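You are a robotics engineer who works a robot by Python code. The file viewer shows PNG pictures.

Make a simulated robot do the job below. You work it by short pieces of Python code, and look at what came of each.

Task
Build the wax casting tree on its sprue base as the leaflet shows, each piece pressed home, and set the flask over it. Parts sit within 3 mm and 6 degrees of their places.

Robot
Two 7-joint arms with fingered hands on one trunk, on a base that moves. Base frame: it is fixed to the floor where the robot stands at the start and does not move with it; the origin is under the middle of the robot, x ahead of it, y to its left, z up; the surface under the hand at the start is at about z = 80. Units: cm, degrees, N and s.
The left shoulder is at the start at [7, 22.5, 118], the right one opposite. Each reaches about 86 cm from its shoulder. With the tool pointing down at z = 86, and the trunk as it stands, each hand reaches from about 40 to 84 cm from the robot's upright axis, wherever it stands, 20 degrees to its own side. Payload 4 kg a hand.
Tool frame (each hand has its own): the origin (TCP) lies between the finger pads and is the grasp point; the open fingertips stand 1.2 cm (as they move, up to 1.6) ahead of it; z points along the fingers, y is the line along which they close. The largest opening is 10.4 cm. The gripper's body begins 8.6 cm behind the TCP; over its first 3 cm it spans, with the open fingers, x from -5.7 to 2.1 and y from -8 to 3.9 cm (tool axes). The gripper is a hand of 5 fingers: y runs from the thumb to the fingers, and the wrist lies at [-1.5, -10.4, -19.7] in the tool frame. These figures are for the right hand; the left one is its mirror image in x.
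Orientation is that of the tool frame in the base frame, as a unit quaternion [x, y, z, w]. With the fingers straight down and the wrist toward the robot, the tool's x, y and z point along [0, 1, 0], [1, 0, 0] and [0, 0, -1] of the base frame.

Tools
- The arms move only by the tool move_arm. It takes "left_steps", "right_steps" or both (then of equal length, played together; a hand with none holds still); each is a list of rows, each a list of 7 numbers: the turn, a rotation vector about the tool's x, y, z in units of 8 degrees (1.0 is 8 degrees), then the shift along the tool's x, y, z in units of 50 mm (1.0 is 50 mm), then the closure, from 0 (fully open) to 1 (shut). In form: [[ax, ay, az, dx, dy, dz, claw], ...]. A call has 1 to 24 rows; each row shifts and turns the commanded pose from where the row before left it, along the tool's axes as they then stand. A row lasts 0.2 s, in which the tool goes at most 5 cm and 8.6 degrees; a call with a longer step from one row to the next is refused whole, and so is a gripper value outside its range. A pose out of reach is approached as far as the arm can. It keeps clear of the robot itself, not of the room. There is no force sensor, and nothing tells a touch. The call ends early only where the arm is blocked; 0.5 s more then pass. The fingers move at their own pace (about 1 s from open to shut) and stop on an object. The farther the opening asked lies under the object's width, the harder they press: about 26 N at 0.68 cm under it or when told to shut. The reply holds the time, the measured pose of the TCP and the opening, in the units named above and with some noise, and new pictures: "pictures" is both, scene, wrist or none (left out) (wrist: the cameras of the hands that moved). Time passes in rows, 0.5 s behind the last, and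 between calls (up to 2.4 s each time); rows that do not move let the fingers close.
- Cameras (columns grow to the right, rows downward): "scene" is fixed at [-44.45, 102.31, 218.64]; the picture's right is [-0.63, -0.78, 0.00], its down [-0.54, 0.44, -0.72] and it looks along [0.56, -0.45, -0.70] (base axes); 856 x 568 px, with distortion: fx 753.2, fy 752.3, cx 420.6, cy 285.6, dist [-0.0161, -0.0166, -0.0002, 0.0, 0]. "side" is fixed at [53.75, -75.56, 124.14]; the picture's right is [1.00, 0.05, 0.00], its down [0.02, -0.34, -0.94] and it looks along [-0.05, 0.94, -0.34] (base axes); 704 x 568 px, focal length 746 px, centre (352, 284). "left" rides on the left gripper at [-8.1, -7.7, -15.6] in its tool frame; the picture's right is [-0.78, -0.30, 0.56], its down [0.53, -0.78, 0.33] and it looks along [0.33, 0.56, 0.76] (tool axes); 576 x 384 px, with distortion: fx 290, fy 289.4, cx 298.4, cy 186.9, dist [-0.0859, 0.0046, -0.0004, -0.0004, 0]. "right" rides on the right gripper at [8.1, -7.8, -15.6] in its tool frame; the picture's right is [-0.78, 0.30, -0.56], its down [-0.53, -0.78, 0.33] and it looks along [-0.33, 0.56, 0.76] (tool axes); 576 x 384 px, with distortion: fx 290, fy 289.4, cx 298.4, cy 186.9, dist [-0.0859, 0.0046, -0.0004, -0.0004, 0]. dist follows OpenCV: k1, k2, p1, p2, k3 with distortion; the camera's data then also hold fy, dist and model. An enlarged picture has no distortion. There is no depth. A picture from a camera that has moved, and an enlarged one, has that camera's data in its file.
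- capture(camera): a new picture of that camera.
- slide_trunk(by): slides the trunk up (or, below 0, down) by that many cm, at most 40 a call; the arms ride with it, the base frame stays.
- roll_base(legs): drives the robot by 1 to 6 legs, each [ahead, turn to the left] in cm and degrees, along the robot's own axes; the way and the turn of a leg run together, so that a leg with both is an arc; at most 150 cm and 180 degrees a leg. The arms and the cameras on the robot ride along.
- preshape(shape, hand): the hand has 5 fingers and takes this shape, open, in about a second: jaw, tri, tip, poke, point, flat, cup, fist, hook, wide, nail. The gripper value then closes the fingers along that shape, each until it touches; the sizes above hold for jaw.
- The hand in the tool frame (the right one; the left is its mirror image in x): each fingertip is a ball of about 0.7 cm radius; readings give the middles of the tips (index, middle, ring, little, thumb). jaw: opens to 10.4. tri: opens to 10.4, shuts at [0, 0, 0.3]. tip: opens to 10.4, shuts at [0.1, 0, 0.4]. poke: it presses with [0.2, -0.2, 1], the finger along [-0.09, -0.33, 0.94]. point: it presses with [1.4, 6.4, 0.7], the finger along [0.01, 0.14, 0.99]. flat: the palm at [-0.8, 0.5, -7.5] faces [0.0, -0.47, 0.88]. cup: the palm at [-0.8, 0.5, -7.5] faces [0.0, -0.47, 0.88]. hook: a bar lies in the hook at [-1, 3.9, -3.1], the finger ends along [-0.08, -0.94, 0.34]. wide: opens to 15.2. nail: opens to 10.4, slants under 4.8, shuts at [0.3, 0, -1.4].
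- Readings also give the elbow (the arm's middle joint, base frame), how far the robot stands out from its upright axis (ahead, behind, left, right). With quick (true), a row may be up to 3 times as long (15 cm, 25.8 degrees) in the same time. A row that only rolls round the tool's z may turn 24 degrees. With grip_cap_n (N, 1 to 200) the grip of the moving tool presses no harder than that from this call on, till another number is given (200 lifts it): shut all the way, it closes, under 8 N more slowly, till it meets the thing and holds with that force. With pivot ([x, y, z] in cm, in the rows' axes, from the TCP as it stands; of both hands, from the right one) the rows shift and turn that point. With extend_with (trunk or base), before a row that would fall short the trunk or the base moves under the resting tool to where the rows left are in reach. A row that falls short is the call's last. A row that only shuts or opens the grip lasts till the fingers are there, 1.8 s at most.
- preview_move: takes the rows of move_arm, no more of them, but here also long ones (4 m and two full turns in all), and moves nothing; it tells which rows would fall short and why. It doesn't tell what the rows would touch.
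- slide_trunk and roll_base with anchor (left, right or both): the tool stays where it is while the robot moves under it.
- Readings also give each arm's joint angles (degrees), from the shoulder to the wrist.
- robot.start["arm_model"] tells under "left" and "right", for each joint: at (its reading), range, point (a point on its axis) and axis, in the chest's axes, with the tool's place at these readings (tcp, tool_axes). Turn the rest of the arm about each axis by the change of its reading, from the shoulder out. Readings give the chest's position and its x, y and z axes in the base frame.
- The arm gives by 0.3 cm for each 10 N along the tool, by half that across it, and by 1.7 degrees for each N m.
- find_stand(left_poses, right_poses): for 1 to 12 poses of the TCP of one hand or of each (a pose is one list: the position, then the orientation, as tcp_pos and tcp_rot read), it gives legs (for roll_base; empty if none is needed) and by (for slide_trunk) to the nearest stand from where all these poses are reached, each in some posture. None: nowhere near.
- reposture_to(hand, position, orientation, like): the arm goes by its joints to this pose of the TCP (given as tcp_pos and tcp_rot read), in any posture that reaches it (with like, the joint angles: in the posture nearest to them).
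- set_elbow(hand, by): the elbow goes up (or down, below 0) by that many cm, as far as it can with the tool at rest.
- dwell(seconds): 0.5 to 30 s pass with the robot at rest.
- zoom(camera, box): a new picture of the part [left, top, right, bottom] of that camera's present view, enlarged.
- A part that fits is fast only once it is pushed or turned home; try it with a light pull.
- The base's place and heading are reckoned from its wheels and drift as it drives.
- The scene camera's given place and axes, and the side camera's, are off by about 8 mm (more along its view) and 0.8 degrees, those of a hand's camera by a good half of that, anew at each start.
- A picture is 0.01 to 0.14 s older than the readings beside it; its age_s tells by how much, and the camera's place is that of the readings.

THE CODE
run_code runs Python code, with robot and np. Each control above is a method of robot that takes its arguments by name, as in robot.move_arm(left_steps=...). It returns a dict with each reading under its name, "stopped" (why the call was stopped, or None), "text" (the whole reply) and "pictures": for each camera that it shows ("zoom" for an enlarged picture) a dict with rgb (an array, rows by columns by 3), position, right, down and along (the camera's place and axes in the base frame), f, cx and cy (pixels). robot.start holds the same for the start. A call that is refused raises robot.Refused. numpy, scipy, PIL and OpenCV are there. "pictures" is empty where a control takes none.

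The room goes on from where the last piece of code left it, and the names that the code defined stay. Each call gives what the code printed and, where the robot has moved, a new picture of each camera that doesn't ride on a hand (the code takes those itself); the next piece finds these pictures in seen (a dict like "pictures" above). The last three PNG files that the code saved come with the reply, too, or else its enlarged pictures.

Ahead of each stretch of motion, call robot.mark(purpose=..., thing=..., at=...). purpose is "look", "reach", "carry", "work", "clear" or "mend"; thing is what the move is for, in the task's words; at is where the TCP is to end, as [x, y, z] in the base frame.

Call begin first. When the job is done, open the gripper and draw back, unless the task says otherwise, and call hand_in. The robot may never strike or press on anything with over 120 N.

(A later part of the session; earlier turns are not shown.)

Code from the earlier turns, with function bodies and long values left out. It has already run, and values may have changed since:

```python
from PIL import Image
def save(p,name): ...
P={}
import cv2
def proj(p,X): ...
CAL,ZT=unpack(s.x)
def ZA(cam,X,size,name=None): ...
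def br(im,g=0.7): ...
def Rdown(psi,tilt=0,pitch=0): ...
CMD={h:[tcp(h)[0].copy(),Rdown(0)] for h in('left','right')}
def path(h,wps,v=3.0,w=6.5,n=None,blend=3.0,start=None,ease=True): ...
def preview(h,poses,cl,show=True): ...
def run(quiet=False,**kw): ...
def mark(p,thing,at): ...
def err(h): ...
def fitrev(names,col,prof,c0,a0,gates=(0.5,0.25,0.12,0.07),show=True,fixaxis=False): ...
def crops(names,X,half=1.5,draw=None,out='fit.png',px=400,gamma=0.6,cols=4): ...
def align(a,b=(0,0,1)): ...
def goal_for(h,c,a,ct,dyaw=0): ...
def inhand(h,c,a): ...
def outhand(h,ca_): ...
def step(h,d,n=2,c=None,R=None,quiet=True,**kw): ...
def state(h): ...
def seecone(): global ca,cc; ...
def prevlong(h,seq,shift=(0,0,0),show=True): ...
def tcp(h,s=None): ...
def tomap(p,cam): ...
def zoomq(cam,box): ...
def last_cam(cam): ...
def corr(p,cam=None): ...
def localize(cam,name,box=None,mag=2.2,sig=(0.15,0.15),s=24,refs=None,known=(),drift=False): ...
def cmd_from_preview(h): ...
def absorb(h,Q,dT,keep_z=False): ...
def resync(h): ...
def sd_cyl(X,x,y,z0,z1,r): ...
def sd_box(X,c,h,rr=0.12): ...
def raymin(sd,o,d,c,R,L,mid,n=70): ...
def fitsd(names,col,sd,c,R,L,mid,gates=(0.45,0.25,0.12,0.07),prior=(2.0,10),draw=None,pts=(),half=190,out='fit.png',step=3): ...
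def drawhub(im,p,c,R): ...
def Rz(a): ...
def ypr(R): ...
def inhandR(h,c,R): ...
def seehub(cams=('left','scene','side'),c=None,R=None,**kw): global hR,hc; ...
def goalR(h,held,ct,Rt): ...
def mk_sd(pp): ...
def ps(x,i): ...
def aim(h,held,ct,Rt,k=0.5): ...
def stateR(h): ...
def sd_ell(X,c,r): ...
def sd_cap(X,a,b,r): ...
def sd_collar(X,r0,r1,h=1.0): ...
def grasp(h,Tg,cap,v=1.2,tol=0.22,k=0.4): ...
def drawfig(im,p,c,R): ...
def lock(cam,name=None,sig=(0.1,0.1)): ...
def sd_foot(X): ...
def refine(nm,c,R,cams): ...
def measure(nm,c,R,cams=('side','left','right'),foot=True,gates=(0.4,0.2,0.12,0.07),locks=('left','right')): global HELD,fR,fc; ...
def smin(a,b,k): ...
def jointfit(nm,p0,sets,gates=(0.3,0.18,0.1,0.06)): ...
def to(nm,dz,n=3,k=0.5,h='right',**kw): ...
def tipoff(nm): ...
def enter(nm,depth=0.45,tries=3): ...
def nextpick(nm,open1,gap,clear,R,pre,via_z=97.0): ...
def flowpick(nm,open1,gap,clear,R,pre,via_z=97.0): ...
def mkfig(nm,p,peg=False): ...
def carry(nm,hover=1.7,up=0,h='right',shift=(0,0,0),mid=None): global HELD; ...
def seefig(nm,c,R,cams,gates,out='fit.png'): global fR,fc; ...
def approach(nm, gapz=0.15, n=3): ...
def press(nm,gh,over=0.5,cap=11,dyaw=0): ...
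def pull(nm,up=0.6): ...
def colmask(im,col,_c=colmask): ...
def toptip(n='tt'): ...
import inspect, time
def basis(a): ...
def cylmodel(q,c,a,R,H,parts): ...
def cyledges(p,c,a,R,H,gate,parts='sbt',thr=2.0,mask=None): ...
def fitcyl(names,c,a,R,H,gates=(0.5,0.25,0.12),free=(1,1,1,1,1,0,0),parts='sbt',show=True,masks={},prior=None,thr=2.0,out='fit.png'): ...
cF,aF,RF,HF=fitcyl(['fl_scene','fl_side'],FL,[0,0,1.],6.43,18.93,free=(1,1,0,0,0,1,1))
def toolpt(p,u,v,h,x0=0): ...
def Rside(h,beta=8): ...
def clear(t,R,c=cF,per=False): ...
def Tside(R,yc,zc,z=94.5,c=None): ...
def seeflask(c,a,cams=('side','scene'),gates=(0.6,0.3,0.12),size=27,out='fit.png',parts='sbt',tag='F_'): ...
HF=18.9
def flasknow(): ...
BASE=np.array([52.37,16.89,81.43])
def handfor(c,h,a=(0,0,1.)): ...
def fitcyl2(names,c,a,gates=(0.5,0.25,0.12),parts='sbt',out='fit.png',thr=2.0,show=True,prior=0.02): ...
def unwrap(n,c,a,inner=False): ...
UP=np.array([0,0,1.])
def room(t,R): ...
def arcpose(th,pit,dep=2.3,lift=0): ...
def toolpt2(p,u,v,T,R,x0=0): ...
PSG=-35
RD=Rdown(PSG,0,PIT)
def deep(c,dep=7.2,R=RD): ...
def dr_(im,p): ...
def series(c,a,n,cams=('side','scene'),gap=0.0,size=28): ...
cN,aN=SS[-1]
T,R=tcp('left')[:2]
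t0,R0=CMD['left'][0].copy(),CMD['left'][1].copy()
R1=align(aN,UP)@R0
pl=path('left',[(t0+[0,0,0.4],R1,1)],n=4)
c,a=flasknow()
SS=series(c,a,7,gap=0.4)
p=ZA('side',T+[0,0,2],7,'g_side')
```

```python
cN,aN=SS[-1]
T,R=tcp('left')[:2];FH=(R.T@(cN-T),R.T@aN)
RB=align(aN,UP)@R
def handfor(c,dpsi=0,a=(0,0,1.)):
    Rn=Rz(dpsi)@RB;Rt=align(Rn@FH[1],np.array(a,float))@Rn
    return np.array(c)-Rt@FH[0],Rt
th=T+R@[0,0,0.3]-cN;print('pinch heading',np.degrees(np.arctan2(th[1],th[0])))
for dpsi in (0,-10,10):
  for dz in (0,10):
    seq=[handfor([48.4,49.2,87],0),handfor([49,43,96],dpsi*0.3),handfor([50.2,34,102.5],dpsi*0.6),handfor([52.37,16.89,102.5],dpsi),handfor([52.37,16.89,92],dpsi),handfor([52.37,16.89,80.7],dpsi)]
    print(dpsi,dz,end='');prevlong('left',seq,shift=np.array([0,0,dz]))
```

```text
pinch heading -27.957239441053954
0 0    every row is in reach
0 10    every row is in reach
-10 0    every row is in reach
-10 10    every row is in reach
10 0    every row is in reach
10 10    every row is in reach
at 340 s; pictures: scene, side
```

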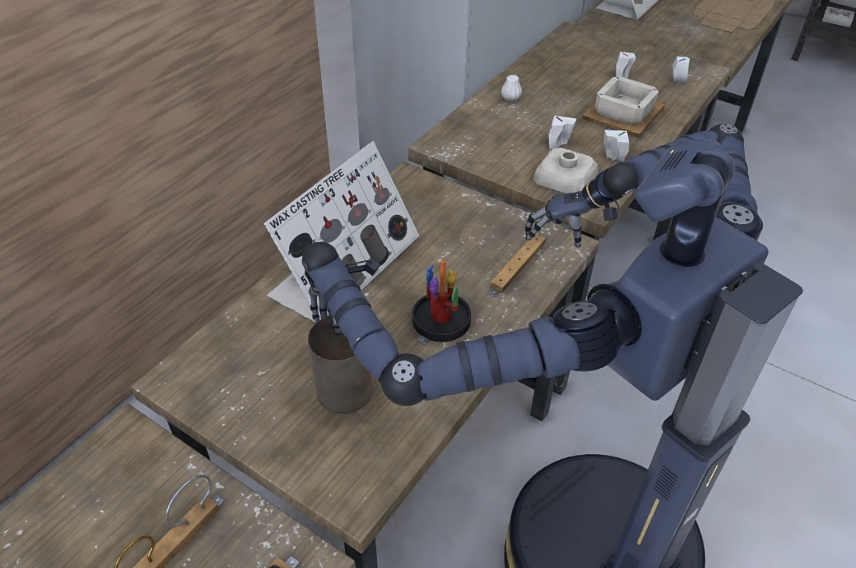

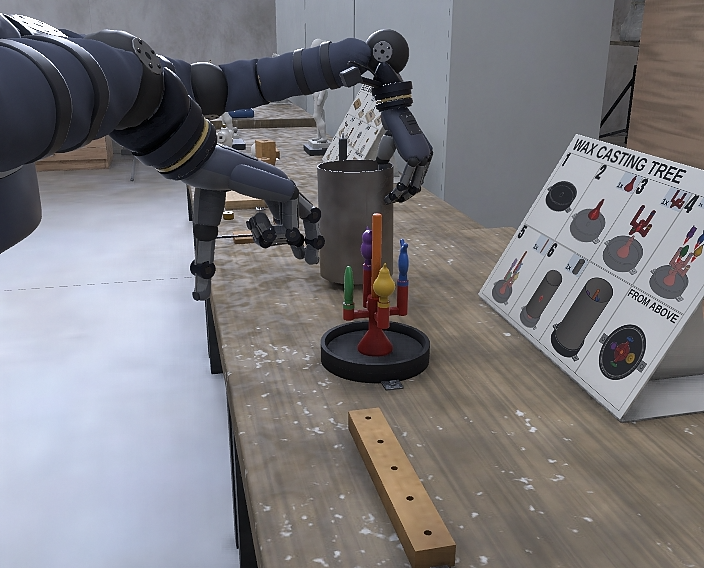

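```python
W1=handfor([48.5,48.3,86.5],-1)
pl=path('left',[(*W1,1)],n=5)
mark('carry','flask',handfor(BASE,-10)[0])
run(left=pl)
c,a=flasknow();print('expected',c,np.degrees(a[:2]))
SS=series(c,a,3,gap=0.5)
```

```text
left t=341.3 tcp [ 53.855  45.164 101.35 ] err [ 0.018 -0.096  0.042] rot err [-0.055 -0.095  0.089] gap 0.62 stopped None
   joints [72.7, 58.4, -51.1, 74.1, 79.6, -99.3, -25.0] elbow [24.48, 49.95, 113.46] chest [-0.16, -0.02, 117.98]
   tips [[-0.6, 1.09, 0.32], [1.13, 1.1, 0.3], [2.73, 0.29, 0.03], [4.28, 0.71, -1.24], [0.04, -0.73, 0.21]]
expected [48.538 48.182 86.53 ] [-0.095  0.055]
0.0 s bottom [48.771 48.033 86.467] lean [-0.66   1.014] depth 4.40 in hand [-0.523  1.01  15.946] [  0.003 -25.158] 205/223 144/158
3.9 s bottom [48.771 47.948 86.43 ] lean [-0.641  1.101] depth 4.36 in hand [-0.592  1.071 15.959] [  0.085 -25.19 ] 202/220 138/160
8.2 s bottom [48.773 47.97  86.431] lean [-0.65   1.077] depth 4.36 in hand [-0.572  1.06  15.963] [  0.06  -25.184] 204/220 139/158
at 344 s; pictures: scene, side, fit.png
```

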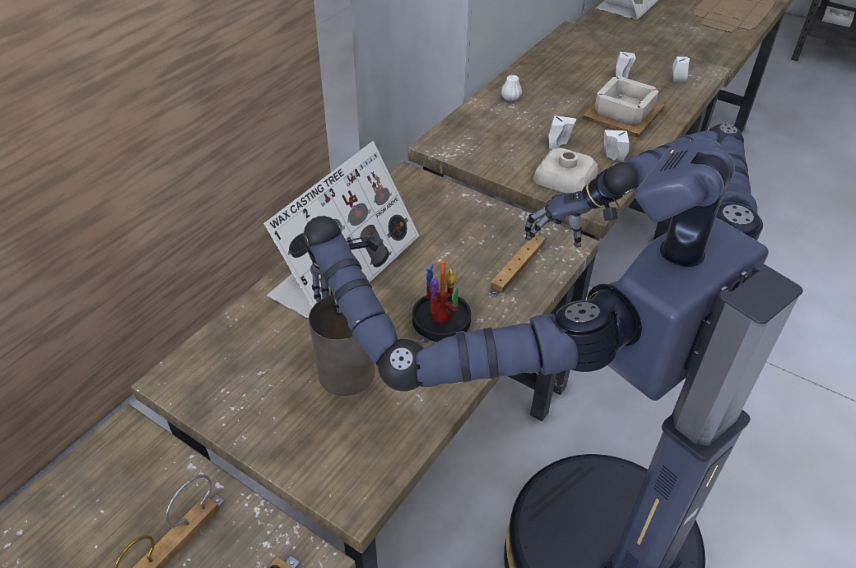

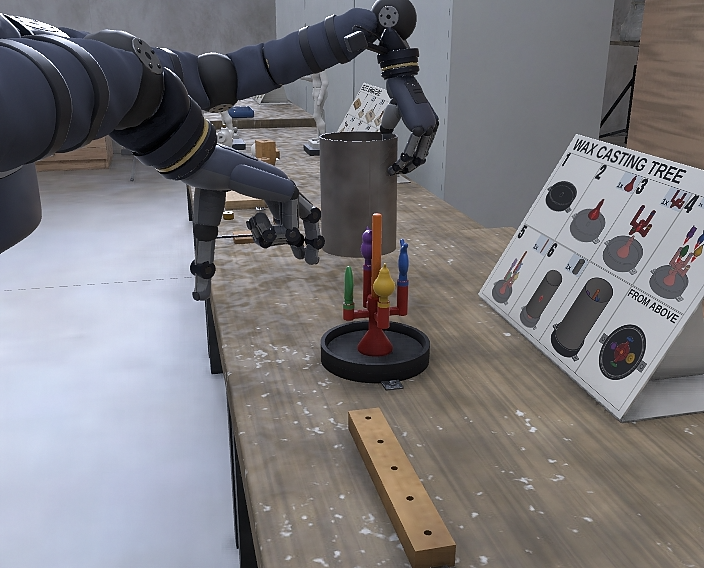

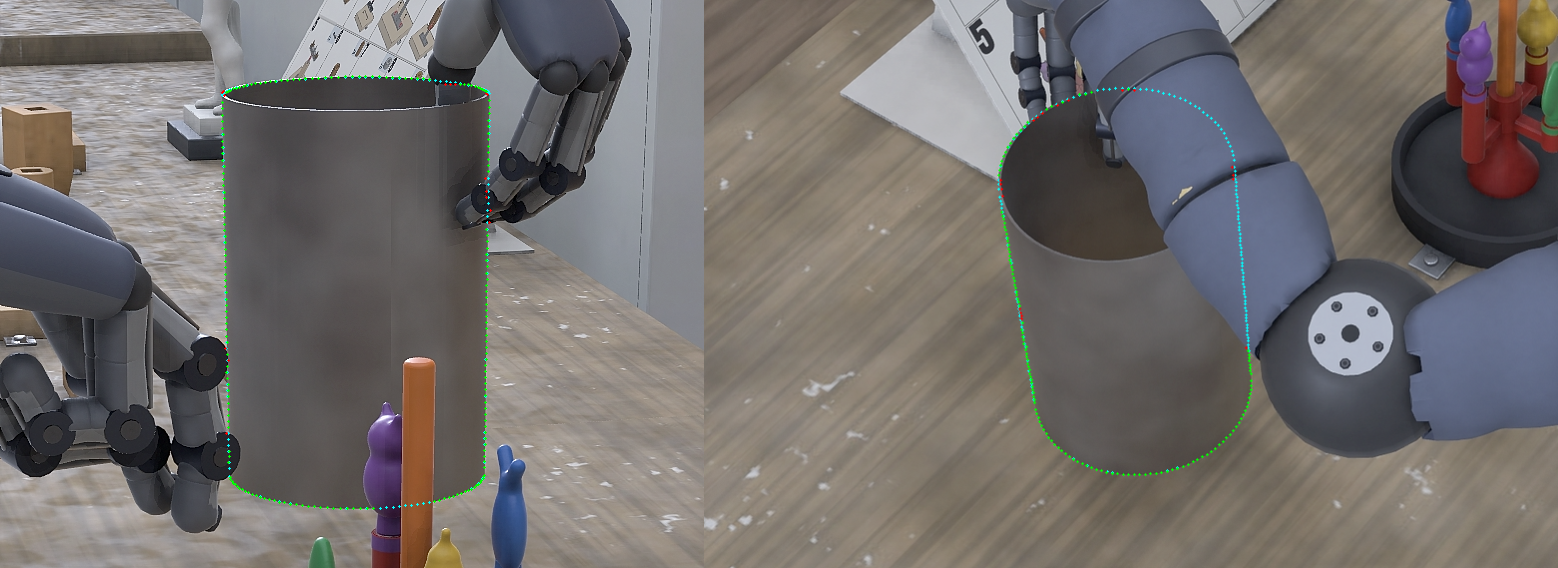

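```python
cN,aN=SS[-1]
T,R=tcp('left')[:2];FH=(R.T@(cN-T),R.T@aN);RB=align(aN,UP)@R
W2=handfor([50.2,35.5,102.3],-5);W3=handfor([52.37,16.89,102.3],-10)
pl=path('left',[(*W2,1),(*W3,1)],v=2.2,w=4,blend=5,n=24)
for t,Rr_ in pl[0][1::2]:
    c=t+Rr_@FH[0];print(c,'dist %.1f'%np.linalg.norm(c[:2]-BASE[:2]))
r=preview('left',*pl)
if 'every row is in reach' in r['text']:
    run(left=pl)
    c,a=flasknow();print('expected',c,np.degrees(a[:2]))
    SS=series(c,a,2,gap=0.5)
    save(robot.capture(camera='left')['pictures']['left'],'left_now.png')
```

```text
[48.831 47.243 87.468] dist 30.6
[49.041 45.416 89.777] dist 28.7
[49.313 43.057 92.755] dist 26.3
[49.588 40.698 95.735] dist 24.0
[49.866 38.325 98.687] dist 21.6
[ 50.185  35.599 100.897] dist 18.8
[ 50.56   32.388 102.081] dist 15.6
[ 50.987  28.718 102.3  ] dist 11.9
[ 51.427  24.944 102.3  ] dist 8.1
[ 51.868  21.17  102.3  ] dist 4.3
[ 52.211  18.244 102.3  ] dist 1.4
[ 52.37  16.89 102.3 ] dist 0.0
every row is in reach
left fingertips at the last pose, as now bent (base frame): [[57.2, 12.1, 116.3], [58.4, 13.3, 116.3], [59.2, 14.8, 117.0], [60.9, 15.3, 117.9], [56.5, 13.5, 117.2]]
left t=351.0 tcp [ 57.157  13.024 117.03 ] err [ 0.152  0.084 -0.075] rot err [0.086 0.134 0.155] gap 0.59 stopped None
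   joints [103.0, 22.1, -72.5, 66.7, 92.5, -104.4, 0.9] elbow [37.02, 33.74, 126.2] chest [-0.07, -0.06, 118.55]
   tips [[-0.6, 1.09, 0.32], [1.13, 1.1, 0.3], [2.73, 0.29, 0.03], [4.28, 0.71, -1.24], [-0.14, -0.68, 0.2]]
expected [ 52.476  16.984 102.242] [ 0.134 -0.086]
0.0 s bottom [ 52.259  16.724 102.085] lean [ 0.035 -0.23 ] depth 4.21 in hand [-0.91   1.158 16.089] [ -0.111 -25.154] 197/212 73/104
3.8 s bottom [ 52.277  16.734 102.062] lean [ 0.056 -0.2  ] depth 4.18 in hand [-0.89   1.174 16.107] [ -0.076 -25.16 ] 199/215 78/105
at 354 s; pictures: scene, side, fit.png, left_now.png
```

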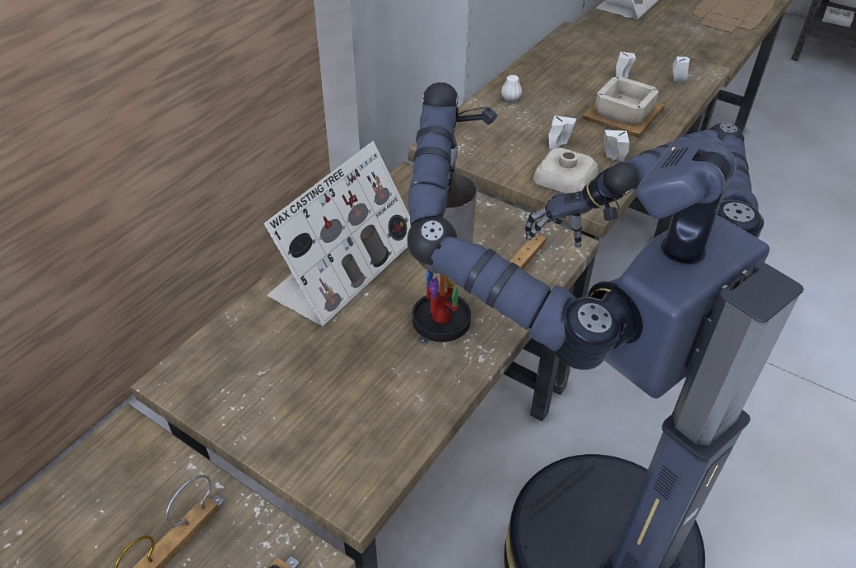

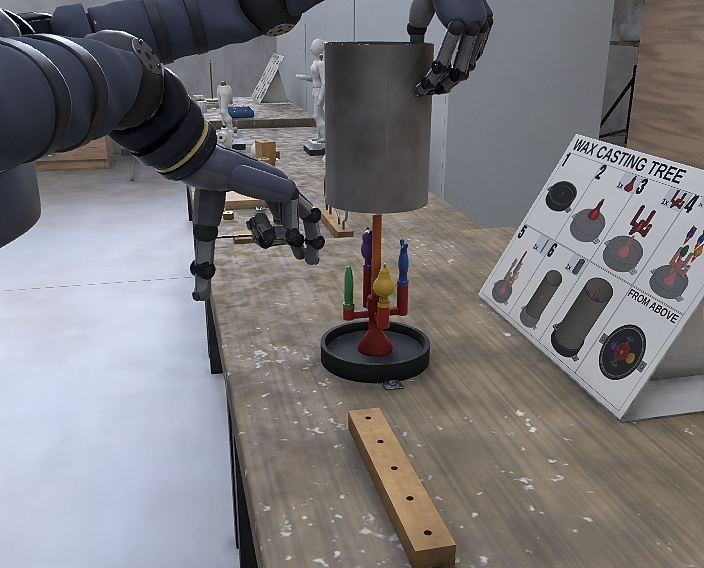

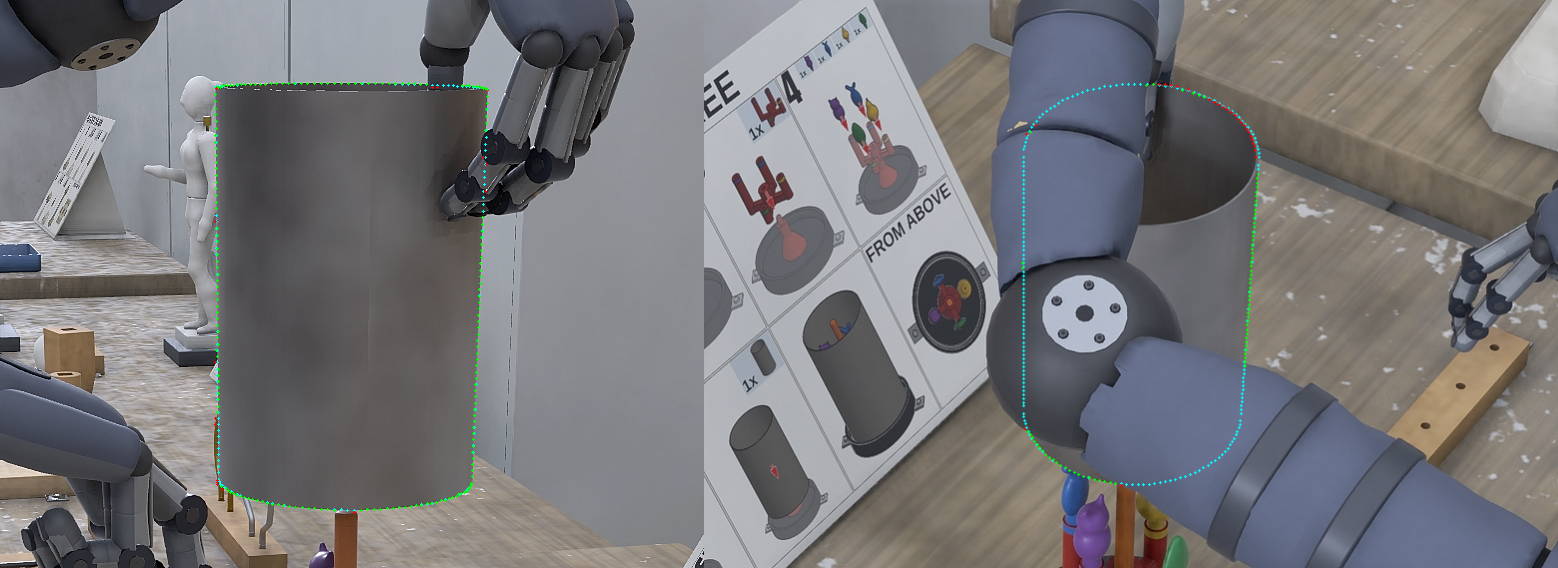

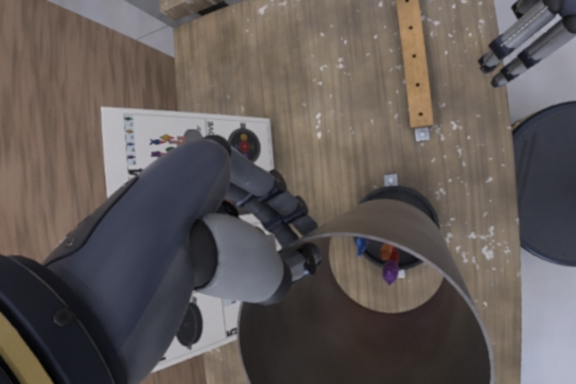

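```python
for cam in('side','scene','right'):ZA(cam,[52.37,16.89,81.5],17,'B_'+cam)
cB,_,RB_,HB_=fitcyl(['B_side','B_scene'],[52.37,16.89,ZT],[0,0,1.],7.35,2.6,gates=(0.25,0.12),free=(1,1,0,0,0,1,1),out='a.png')
cN,aN=SS[-1]
T,R=tcp('left')[:2];FH=(R.T@(cN-T),R.T@aN)
if np.linalg.norm(cB[:2]-BASE[:2])<0.15:
    t0,R0=CMD['left'][0].copy(),CMD['left'][1].copy()
    d=np.r_[cB[:2]-cN[:2],0]+0.5*np.r_[err('left')[:2],0]
    print('shift',d)
    pl=path('left',[(t0+d+[0,0,-3],R0,1),(t0+d+[0,0,84.0-cN[2]],R0,1)],v=1.7,blend=1)
    r=preview('left',*pl)
    if 'every row is in reach' in r['text']:
        run(left=pl)
        c,a=flasknow();print('expected',c,np.degrees(a[:2]))
        SS=series(c,a,2,gap=0.3)
        save(robot.capture(camera='right')['pictures']['right'],'right_now.png')
```

```text
B_side 230 of 232 rms 0.008
   B_scene 218 of 221 rms 0.009
bottom [52.382 16.912 80.045] lean deg [0. 0.] R 7.387 H 2.583 top [52.382 16.912 82.628]
shift [0.181 0.22  0.   ]
every row is in reach
left fingertips at the last pose, as now bent (base frame): [[57.3, 12.3, 98.2], [58.6, 13.5, 98.2], [59.3, 15.0, 98.9], [61.1, 15.5, 99.8], [56.6, 13.8, 99.1]]
left t=362.2 tcp [57.207 13.154 99.09 ] err [ 0.022 -0.006  0.047] rot err [-0.017  0.092  0.165] gap 0.59 stopped None
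   joints [84.9, 28.5, -77.1, 79.6, 82.8, -88.7, 4.0] elbow [36.48, 36.61, 116.63] chest [0.01, -0.07, 118.85]
   tips [[-0.57, 1.19, 0.42], [1.13, 1.1, 0.3], [2.73, 0.29, 0.03], [4.28, 0.71, -1.24], [-0.14, -0.68, 0.2]]
expected [52.338 16.836 84.112] [ 0.014 -0.096]
0.0 s bottom [52.427 16.939 83.986] lean [-0.158  0.398] depth 4.10 in hand [-0.754  1.219 16.225] [  0.148 -25.584] 198/223 94/119
3.7 s bottom [52.416 16.93  84.01 ] lean [-0.123  0.404] depth 4.13 in hand [-0.768  1.208 16.204] [  0.177 -25.566] 195/221 92/116
at 365 s; pictures: scene, side, a.png, fit.png, right_now.png
```

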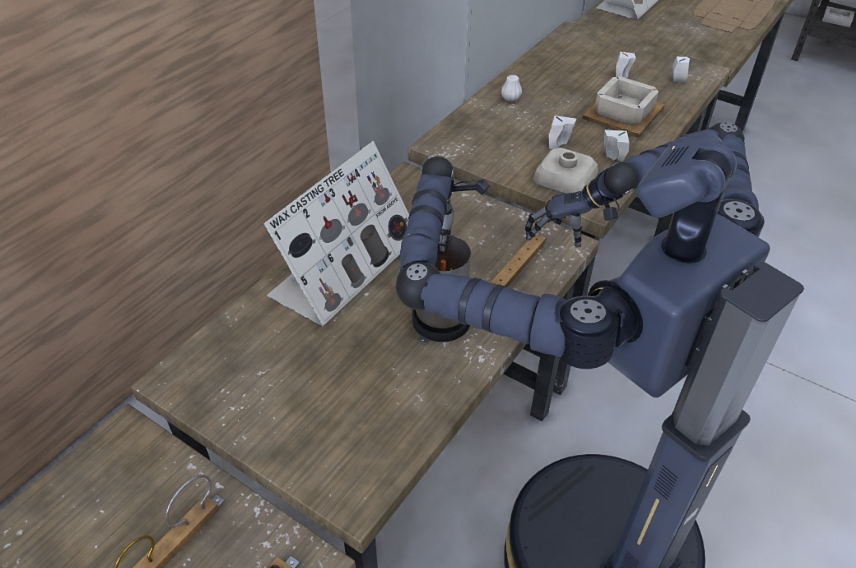

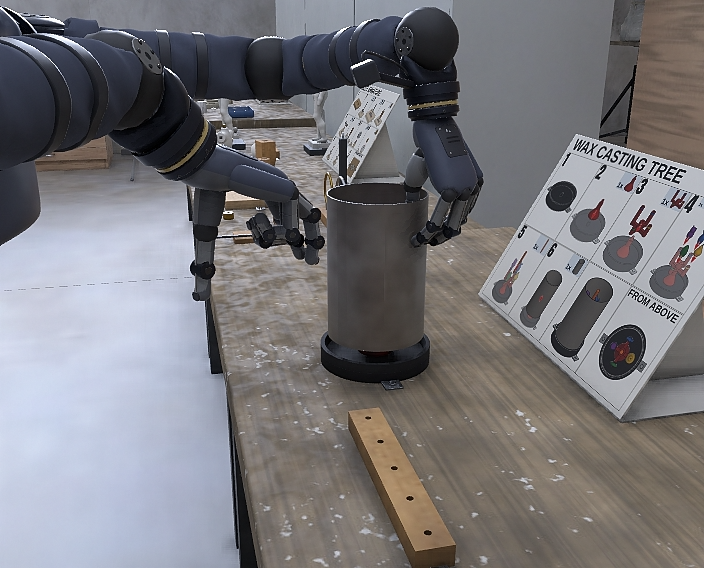

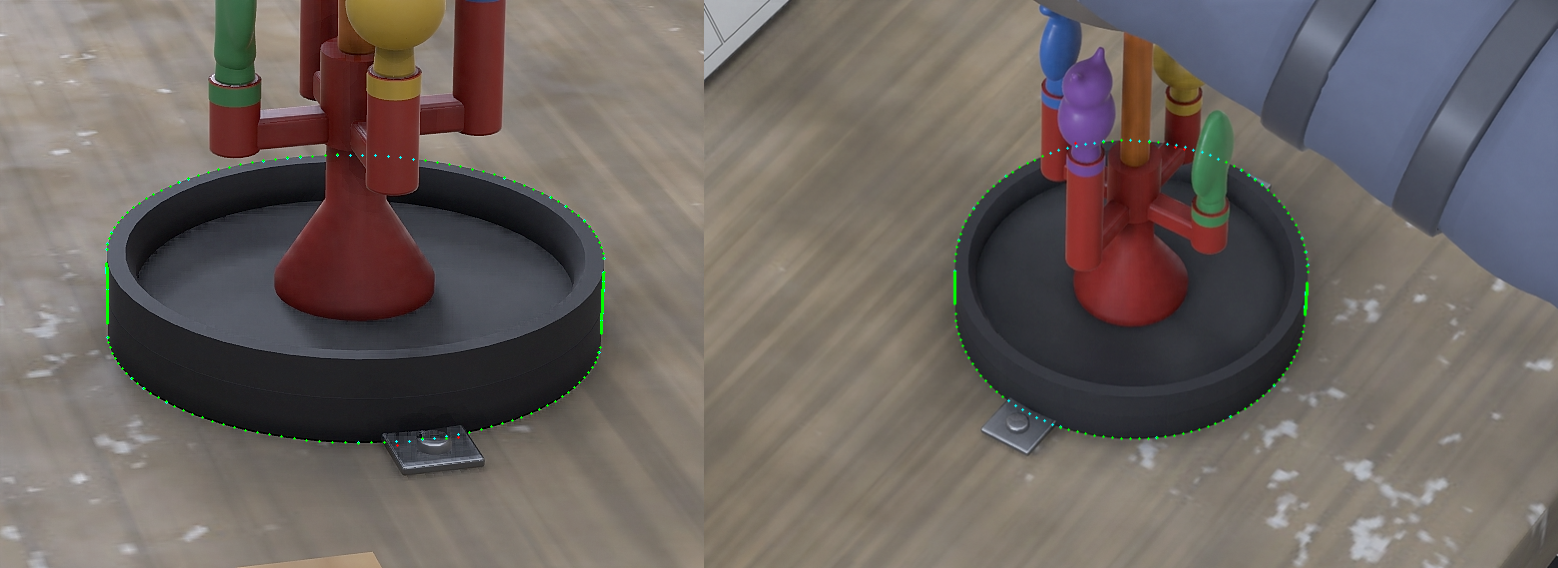

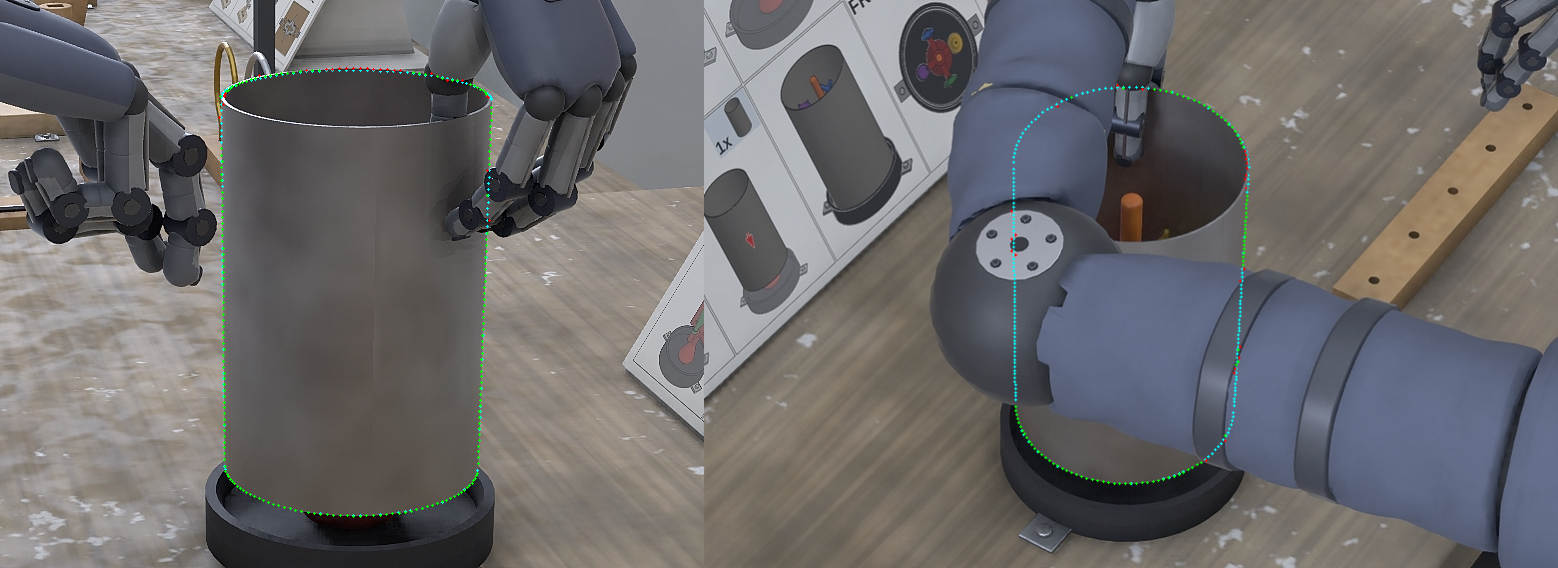

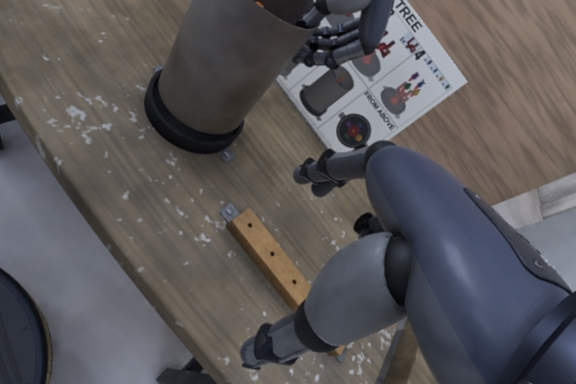

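```python
cN,aN=SS[-1]
T,R=tcp('left')[:2];FH=(R.T@(cN-T),R.T@aN)
t0,R0=CMD['left'][0].copy(),CMD['left'][1].copy()
d=np.array([-0.02,-0.02,0])
mark('carry','flask',t0+[0,0,-2.6])
run(left=([(t0+d+[0,0,-s],R0) for s in(0.4,0.9,1.3,1.7,2.1,2.4,2.62)],[1]*7))
c,a=flasknow();print('expected',c,np.degrees(a[:2]))
def seated(c,a,out='fit.png'):
    for cam in('side','scene'):ZA(cam,np.array(c)+9.5*np.array(a),26+(4 if cam!='side' else 0),'F_'+cam)
    m=lambda X,uv:X[2]>83.2
    return fitcyl(['F_side','F_scene'],c,a,RF,HF,gates=(0.7,0.3,0.12),free=(1,1,1,1,1,0,0),parts='st',masks={'F_side':m,'F_scene':m},out=out)[:2]
cN,aN=seated(c,a)
p=ZA('side',[52.38,16.9,82],13,'z1');Image.fromarray(br(p['rgb'],0.55)).save('a.png')
p=ZA('right',[52.38,16.9,82],14,'z2');Image.fromarray(br(p['rgb'],0.55)).save('b.png')
```

```text
left t=367.1 tcp [57.318 13.174 96.53 ] err [0.152 0.034 0.107] rot err [0.086 0.134 0.155] gap 0.59 stopped None
   joints [82.4, 28.5, -77.8, 79.7, 81.0, -86.4, 3.8] elbow [36.12, 36.77, 115.06] chest [-0.01, -0.08, 118.85]
   tips [[-0.62, 1.09, 0.39], [1.1, 1.03, 0.45], [2.73, 0.29, 0.03], [4.28, 0.71, -1.24], [-0.14, -0.68, 0.2]]
expected [52.516 16.978 81.46 ] [-0.081  0.3  ]
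   F_side 144 of 155 rms 0.017
   F_scene 38 of 61 rms 0.026
bottom [52.385 17.141 81.41 ] lean deg [-0.017 -0.724] R 6.436 H 18.900 top [ 52.38   16.902 100.309]
at 370 s; pictures: scene, side, fit.png, a.png, b.png
```

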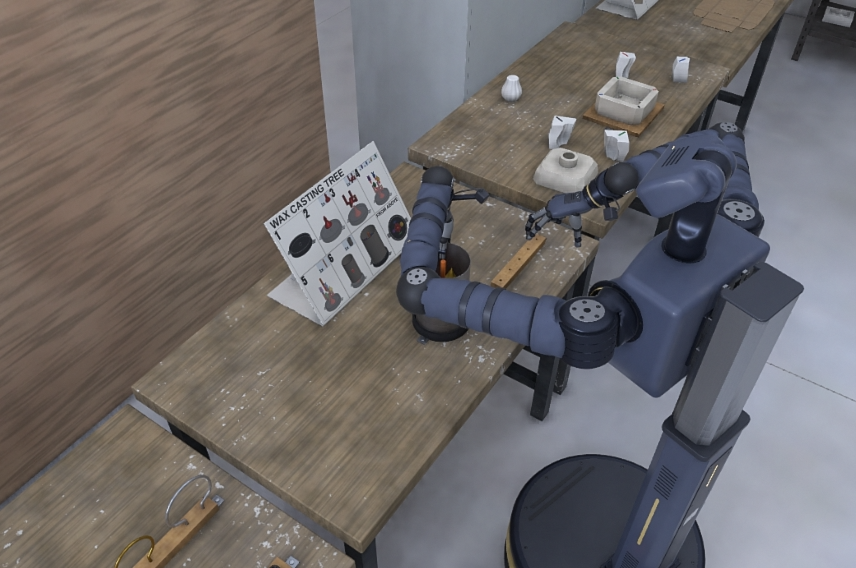

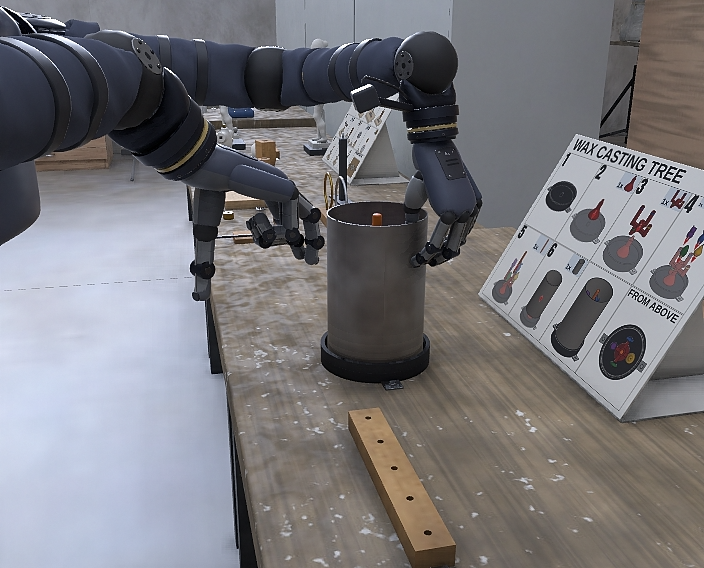

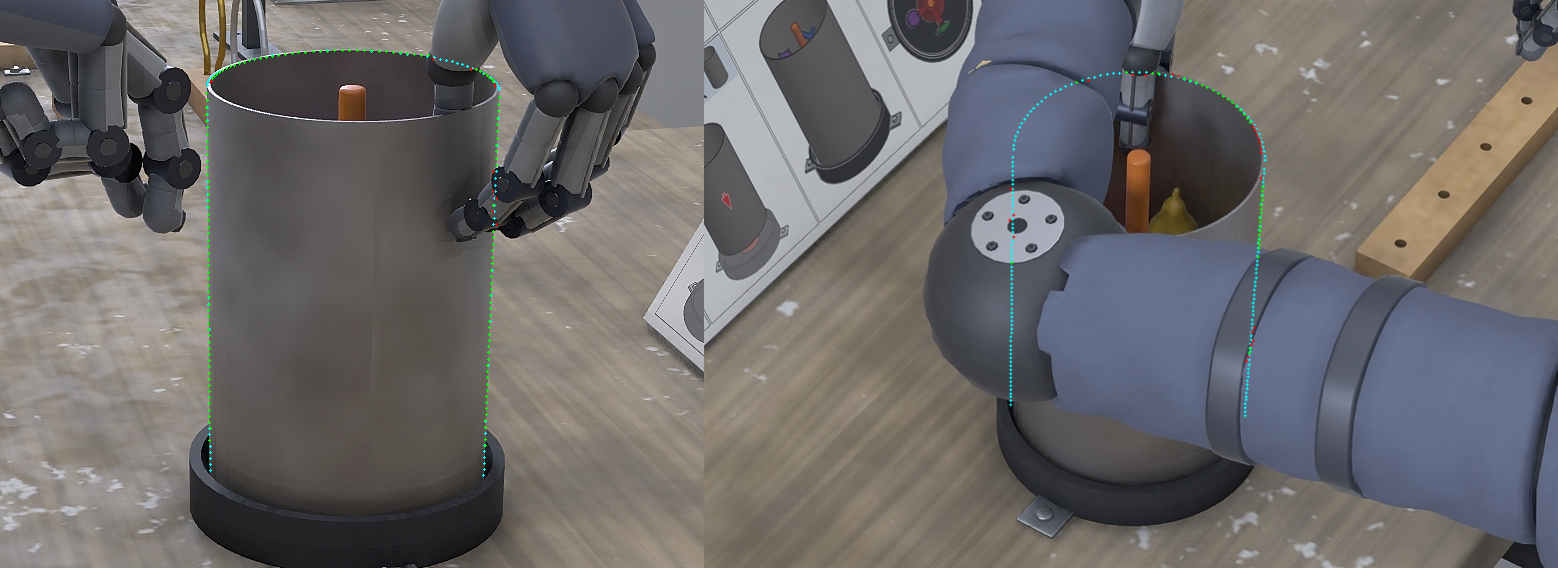

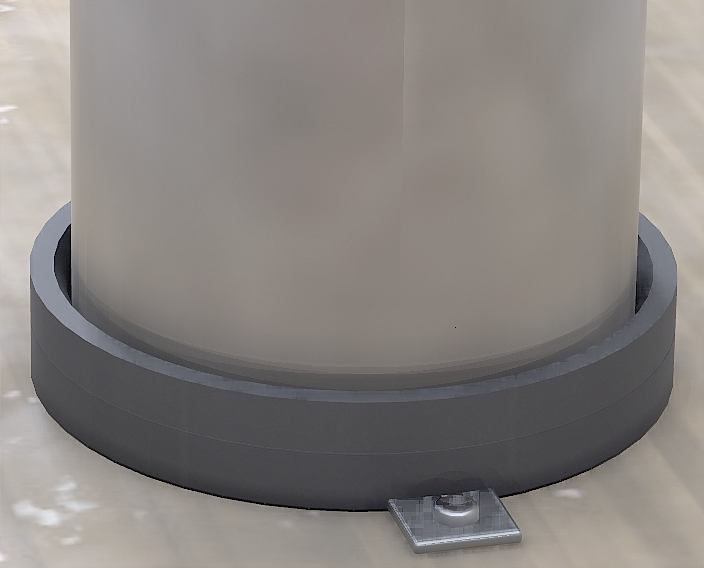

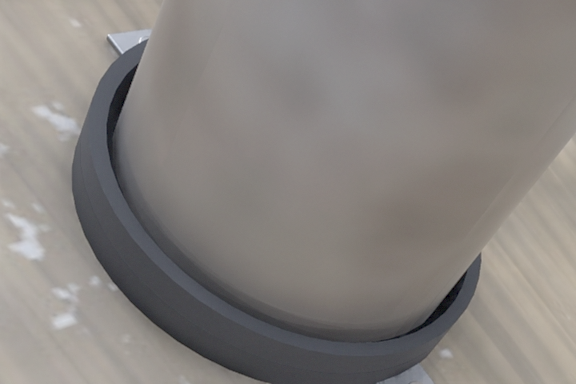

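```python
t0,R0=CMD['left'][0].copy(),CMD['left'][1].copy();Tseat=t0.copy()
mark('work','flask',t0+[0,0,-0.3])
run(left=([(t0+[0,0,-s],R0) for s in(0.2,0.4,0.6,0.75,0.75)],[1]*5))
cP,aP=seated(cN,aN)
T,R=tcp('left')[:2];print('depth',HF-(T+R@[0,0,0.3]-cP)@aP)
```

```text
left t=371.6 tcp [57.227 13.094 96.28 ] err [ 0.061 -0.046  0.607] rot err [-0.216 -0.081  0.015] gap 0.54 stopped None
   joints [82.2, 28.5, -77.8, 79.6, 80.9, -85.8, 3.8] elbow [35.85, 36.68, 115.32] chest [-0.17, -0.04, 118.77]
   tips [[-0.54, 0.98, 0.41], [1.02, 0.91, 0.37], [2.73, 0.29, 0.03], [4.28, 0.71, -1.24], [0.0, -0.79, 0.25]]
   F_side 142 of 148 rms 0.018
   F_scene 41 of 68 rms 0.031
bottom [52.39  17.129 81.429] lean deg [ 0.063 -0.795] R 6.436 H 18.900 top [ 52.411  16.866 100.327]
depth 4.2606285824601375
at 372 s; pictures: scene, side, fit.png
```

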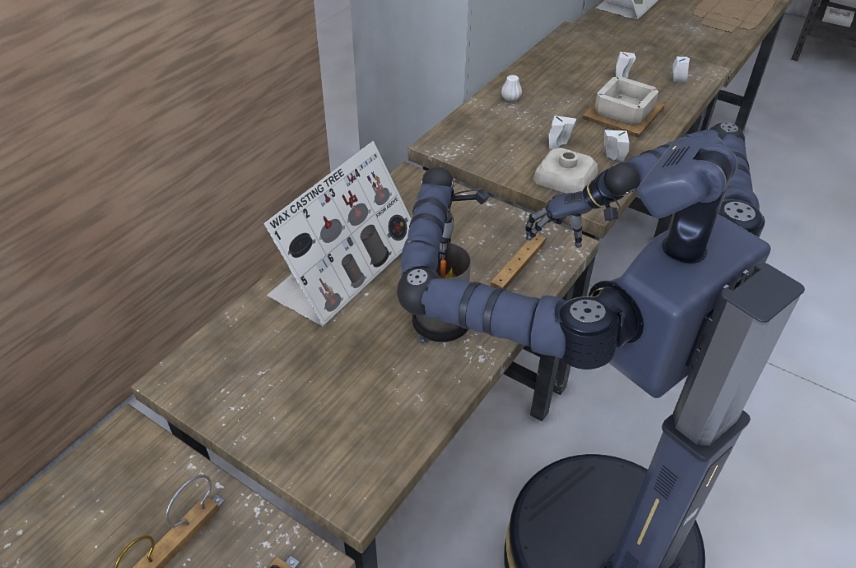

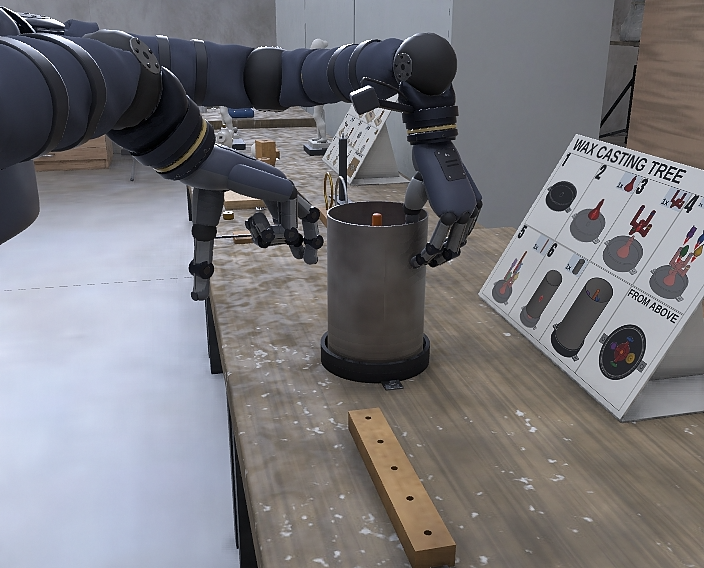

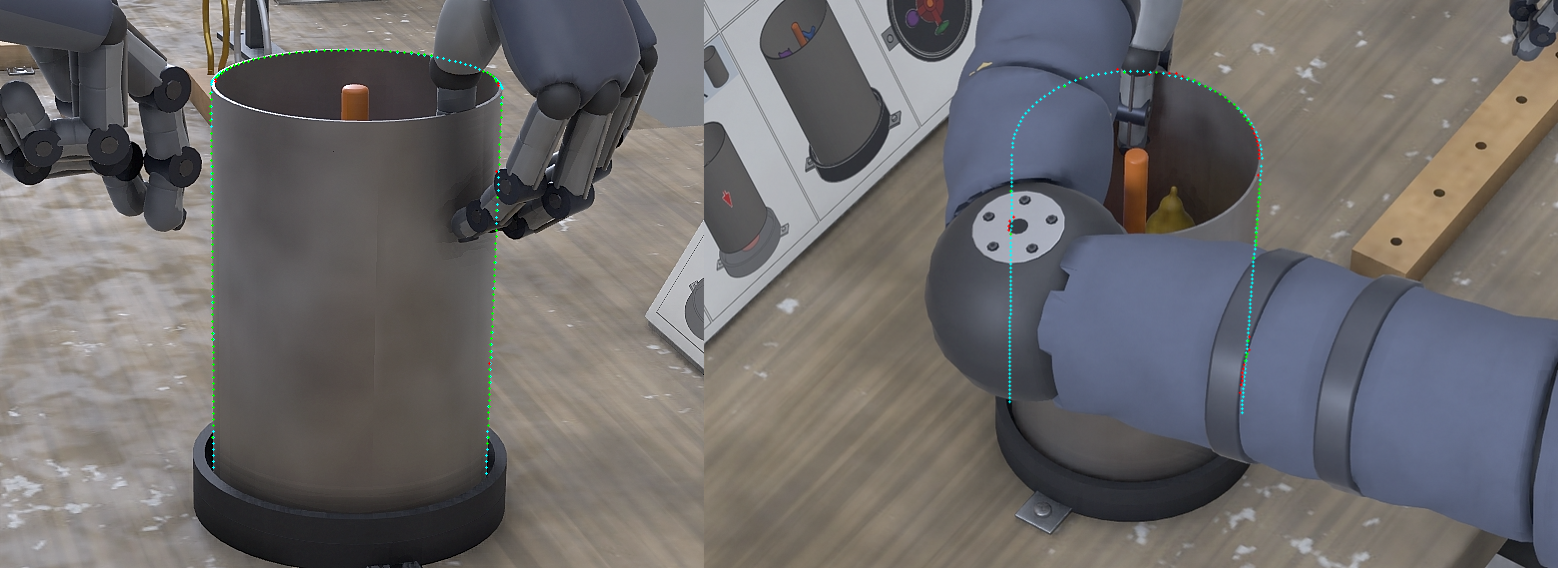

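```python
def toprim(name):
    ZA('side',[52.38,16.9,100.3],14,name);return P[name]
pA=toprim('rimA')
t0,R0=CMD['left'][0].copy(),CMD['left'][1].copy()
run(left=([(t0+[0,0,s],R0) for s in(0.35,0.6,0.8,0.95)],[1]*4))
pB=toprim('rimB')
def shiftimg(a,b,box):
    l,t,r_,bt=box;A=cv2.cvtColor(a['rgb'],cv2.COLOR_RGB2GRAY).astype(np.float32);B=cv2.cvtColor(b['rgb'],cv2.COLOR_RGB2GRAY).astype(np.float32)
    m=cv2.matchTemplate(B[t-25:bt+25,l-8:r_+8],A[t:bt,l:r_],cv2.TM_CCOEFF_NORMED);j,i=np.unravel_index(m.argmax(),m.shape);return i-8,j-25,m.max()
q=corr(pA);sc=((np.array([52.38,16.9,100.3])-q['position'])@q['along'])/q['f']
for nm,th in(('left',175),('front',-90),('front right',-60),('back',120)):
    X=np.array([52.38+RF*np.cos(np.radians(th)),16.9+RF*np.sin(np.radians(th)),100.32]);u,v=proj(q,X)[0].astype(int)
    s=shiftimg(pA,pB,(u-22,v-18,u+22,v+18));print(nm,s,'rise %.2f cm'%(-s[1]*sc))
cQ,aQ=seated(cP,aP)
Image.fromarray(np.concatenate([br(pA['rgb'],0.8),br(pB['rgb'],0.8)],1)).save('a.png')
```

```text
left t=375.2 tcp [57.237 13.134 96.48 ] err [ 0.071 -0.006 -0.143] rot err [0.077 0.158 0.052] gap 0.47 stopped None
   joints [82.4, 28.5, -77.7, 79.9, 81.2, -86.6, 4.0] elbow [35.88, 36.82, 115.29] chest [0.04, -0.12, 118.74]
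   tips [[-0.62, 1.26, 0.45], [1.06, 0.99, 0.31], [2.73, 0.29, 0.03], [4.28, 0.71, -1.24], [-0.03, -0.64, 0.2]]
left (np.int64(-6), np.int64(0), np.float32(0.8806606)) rise 0.00 cm
front (np.int64(0), np.int64(1), np.float32(0.9507994)) rise -0.02 cm
front right (np.int64(-6), np.int64(0), np.float32(0.94857156)) rise 0.00 cm
back (np.int64(0), np.int64(-2), np.float32(0.983447)) rise 0.05 cm
   F_side 140 of 150 rms 0.017
   F_scene 38 of 66 rms 0.022
bottom [52.331 17.094 81.484] lean deg [-0.193 -0.957] R 6.436 H 18.900 top [ 52.267  16.778 100.381]
at 376 s; pictures: scene, side, fit.png, a.png
```

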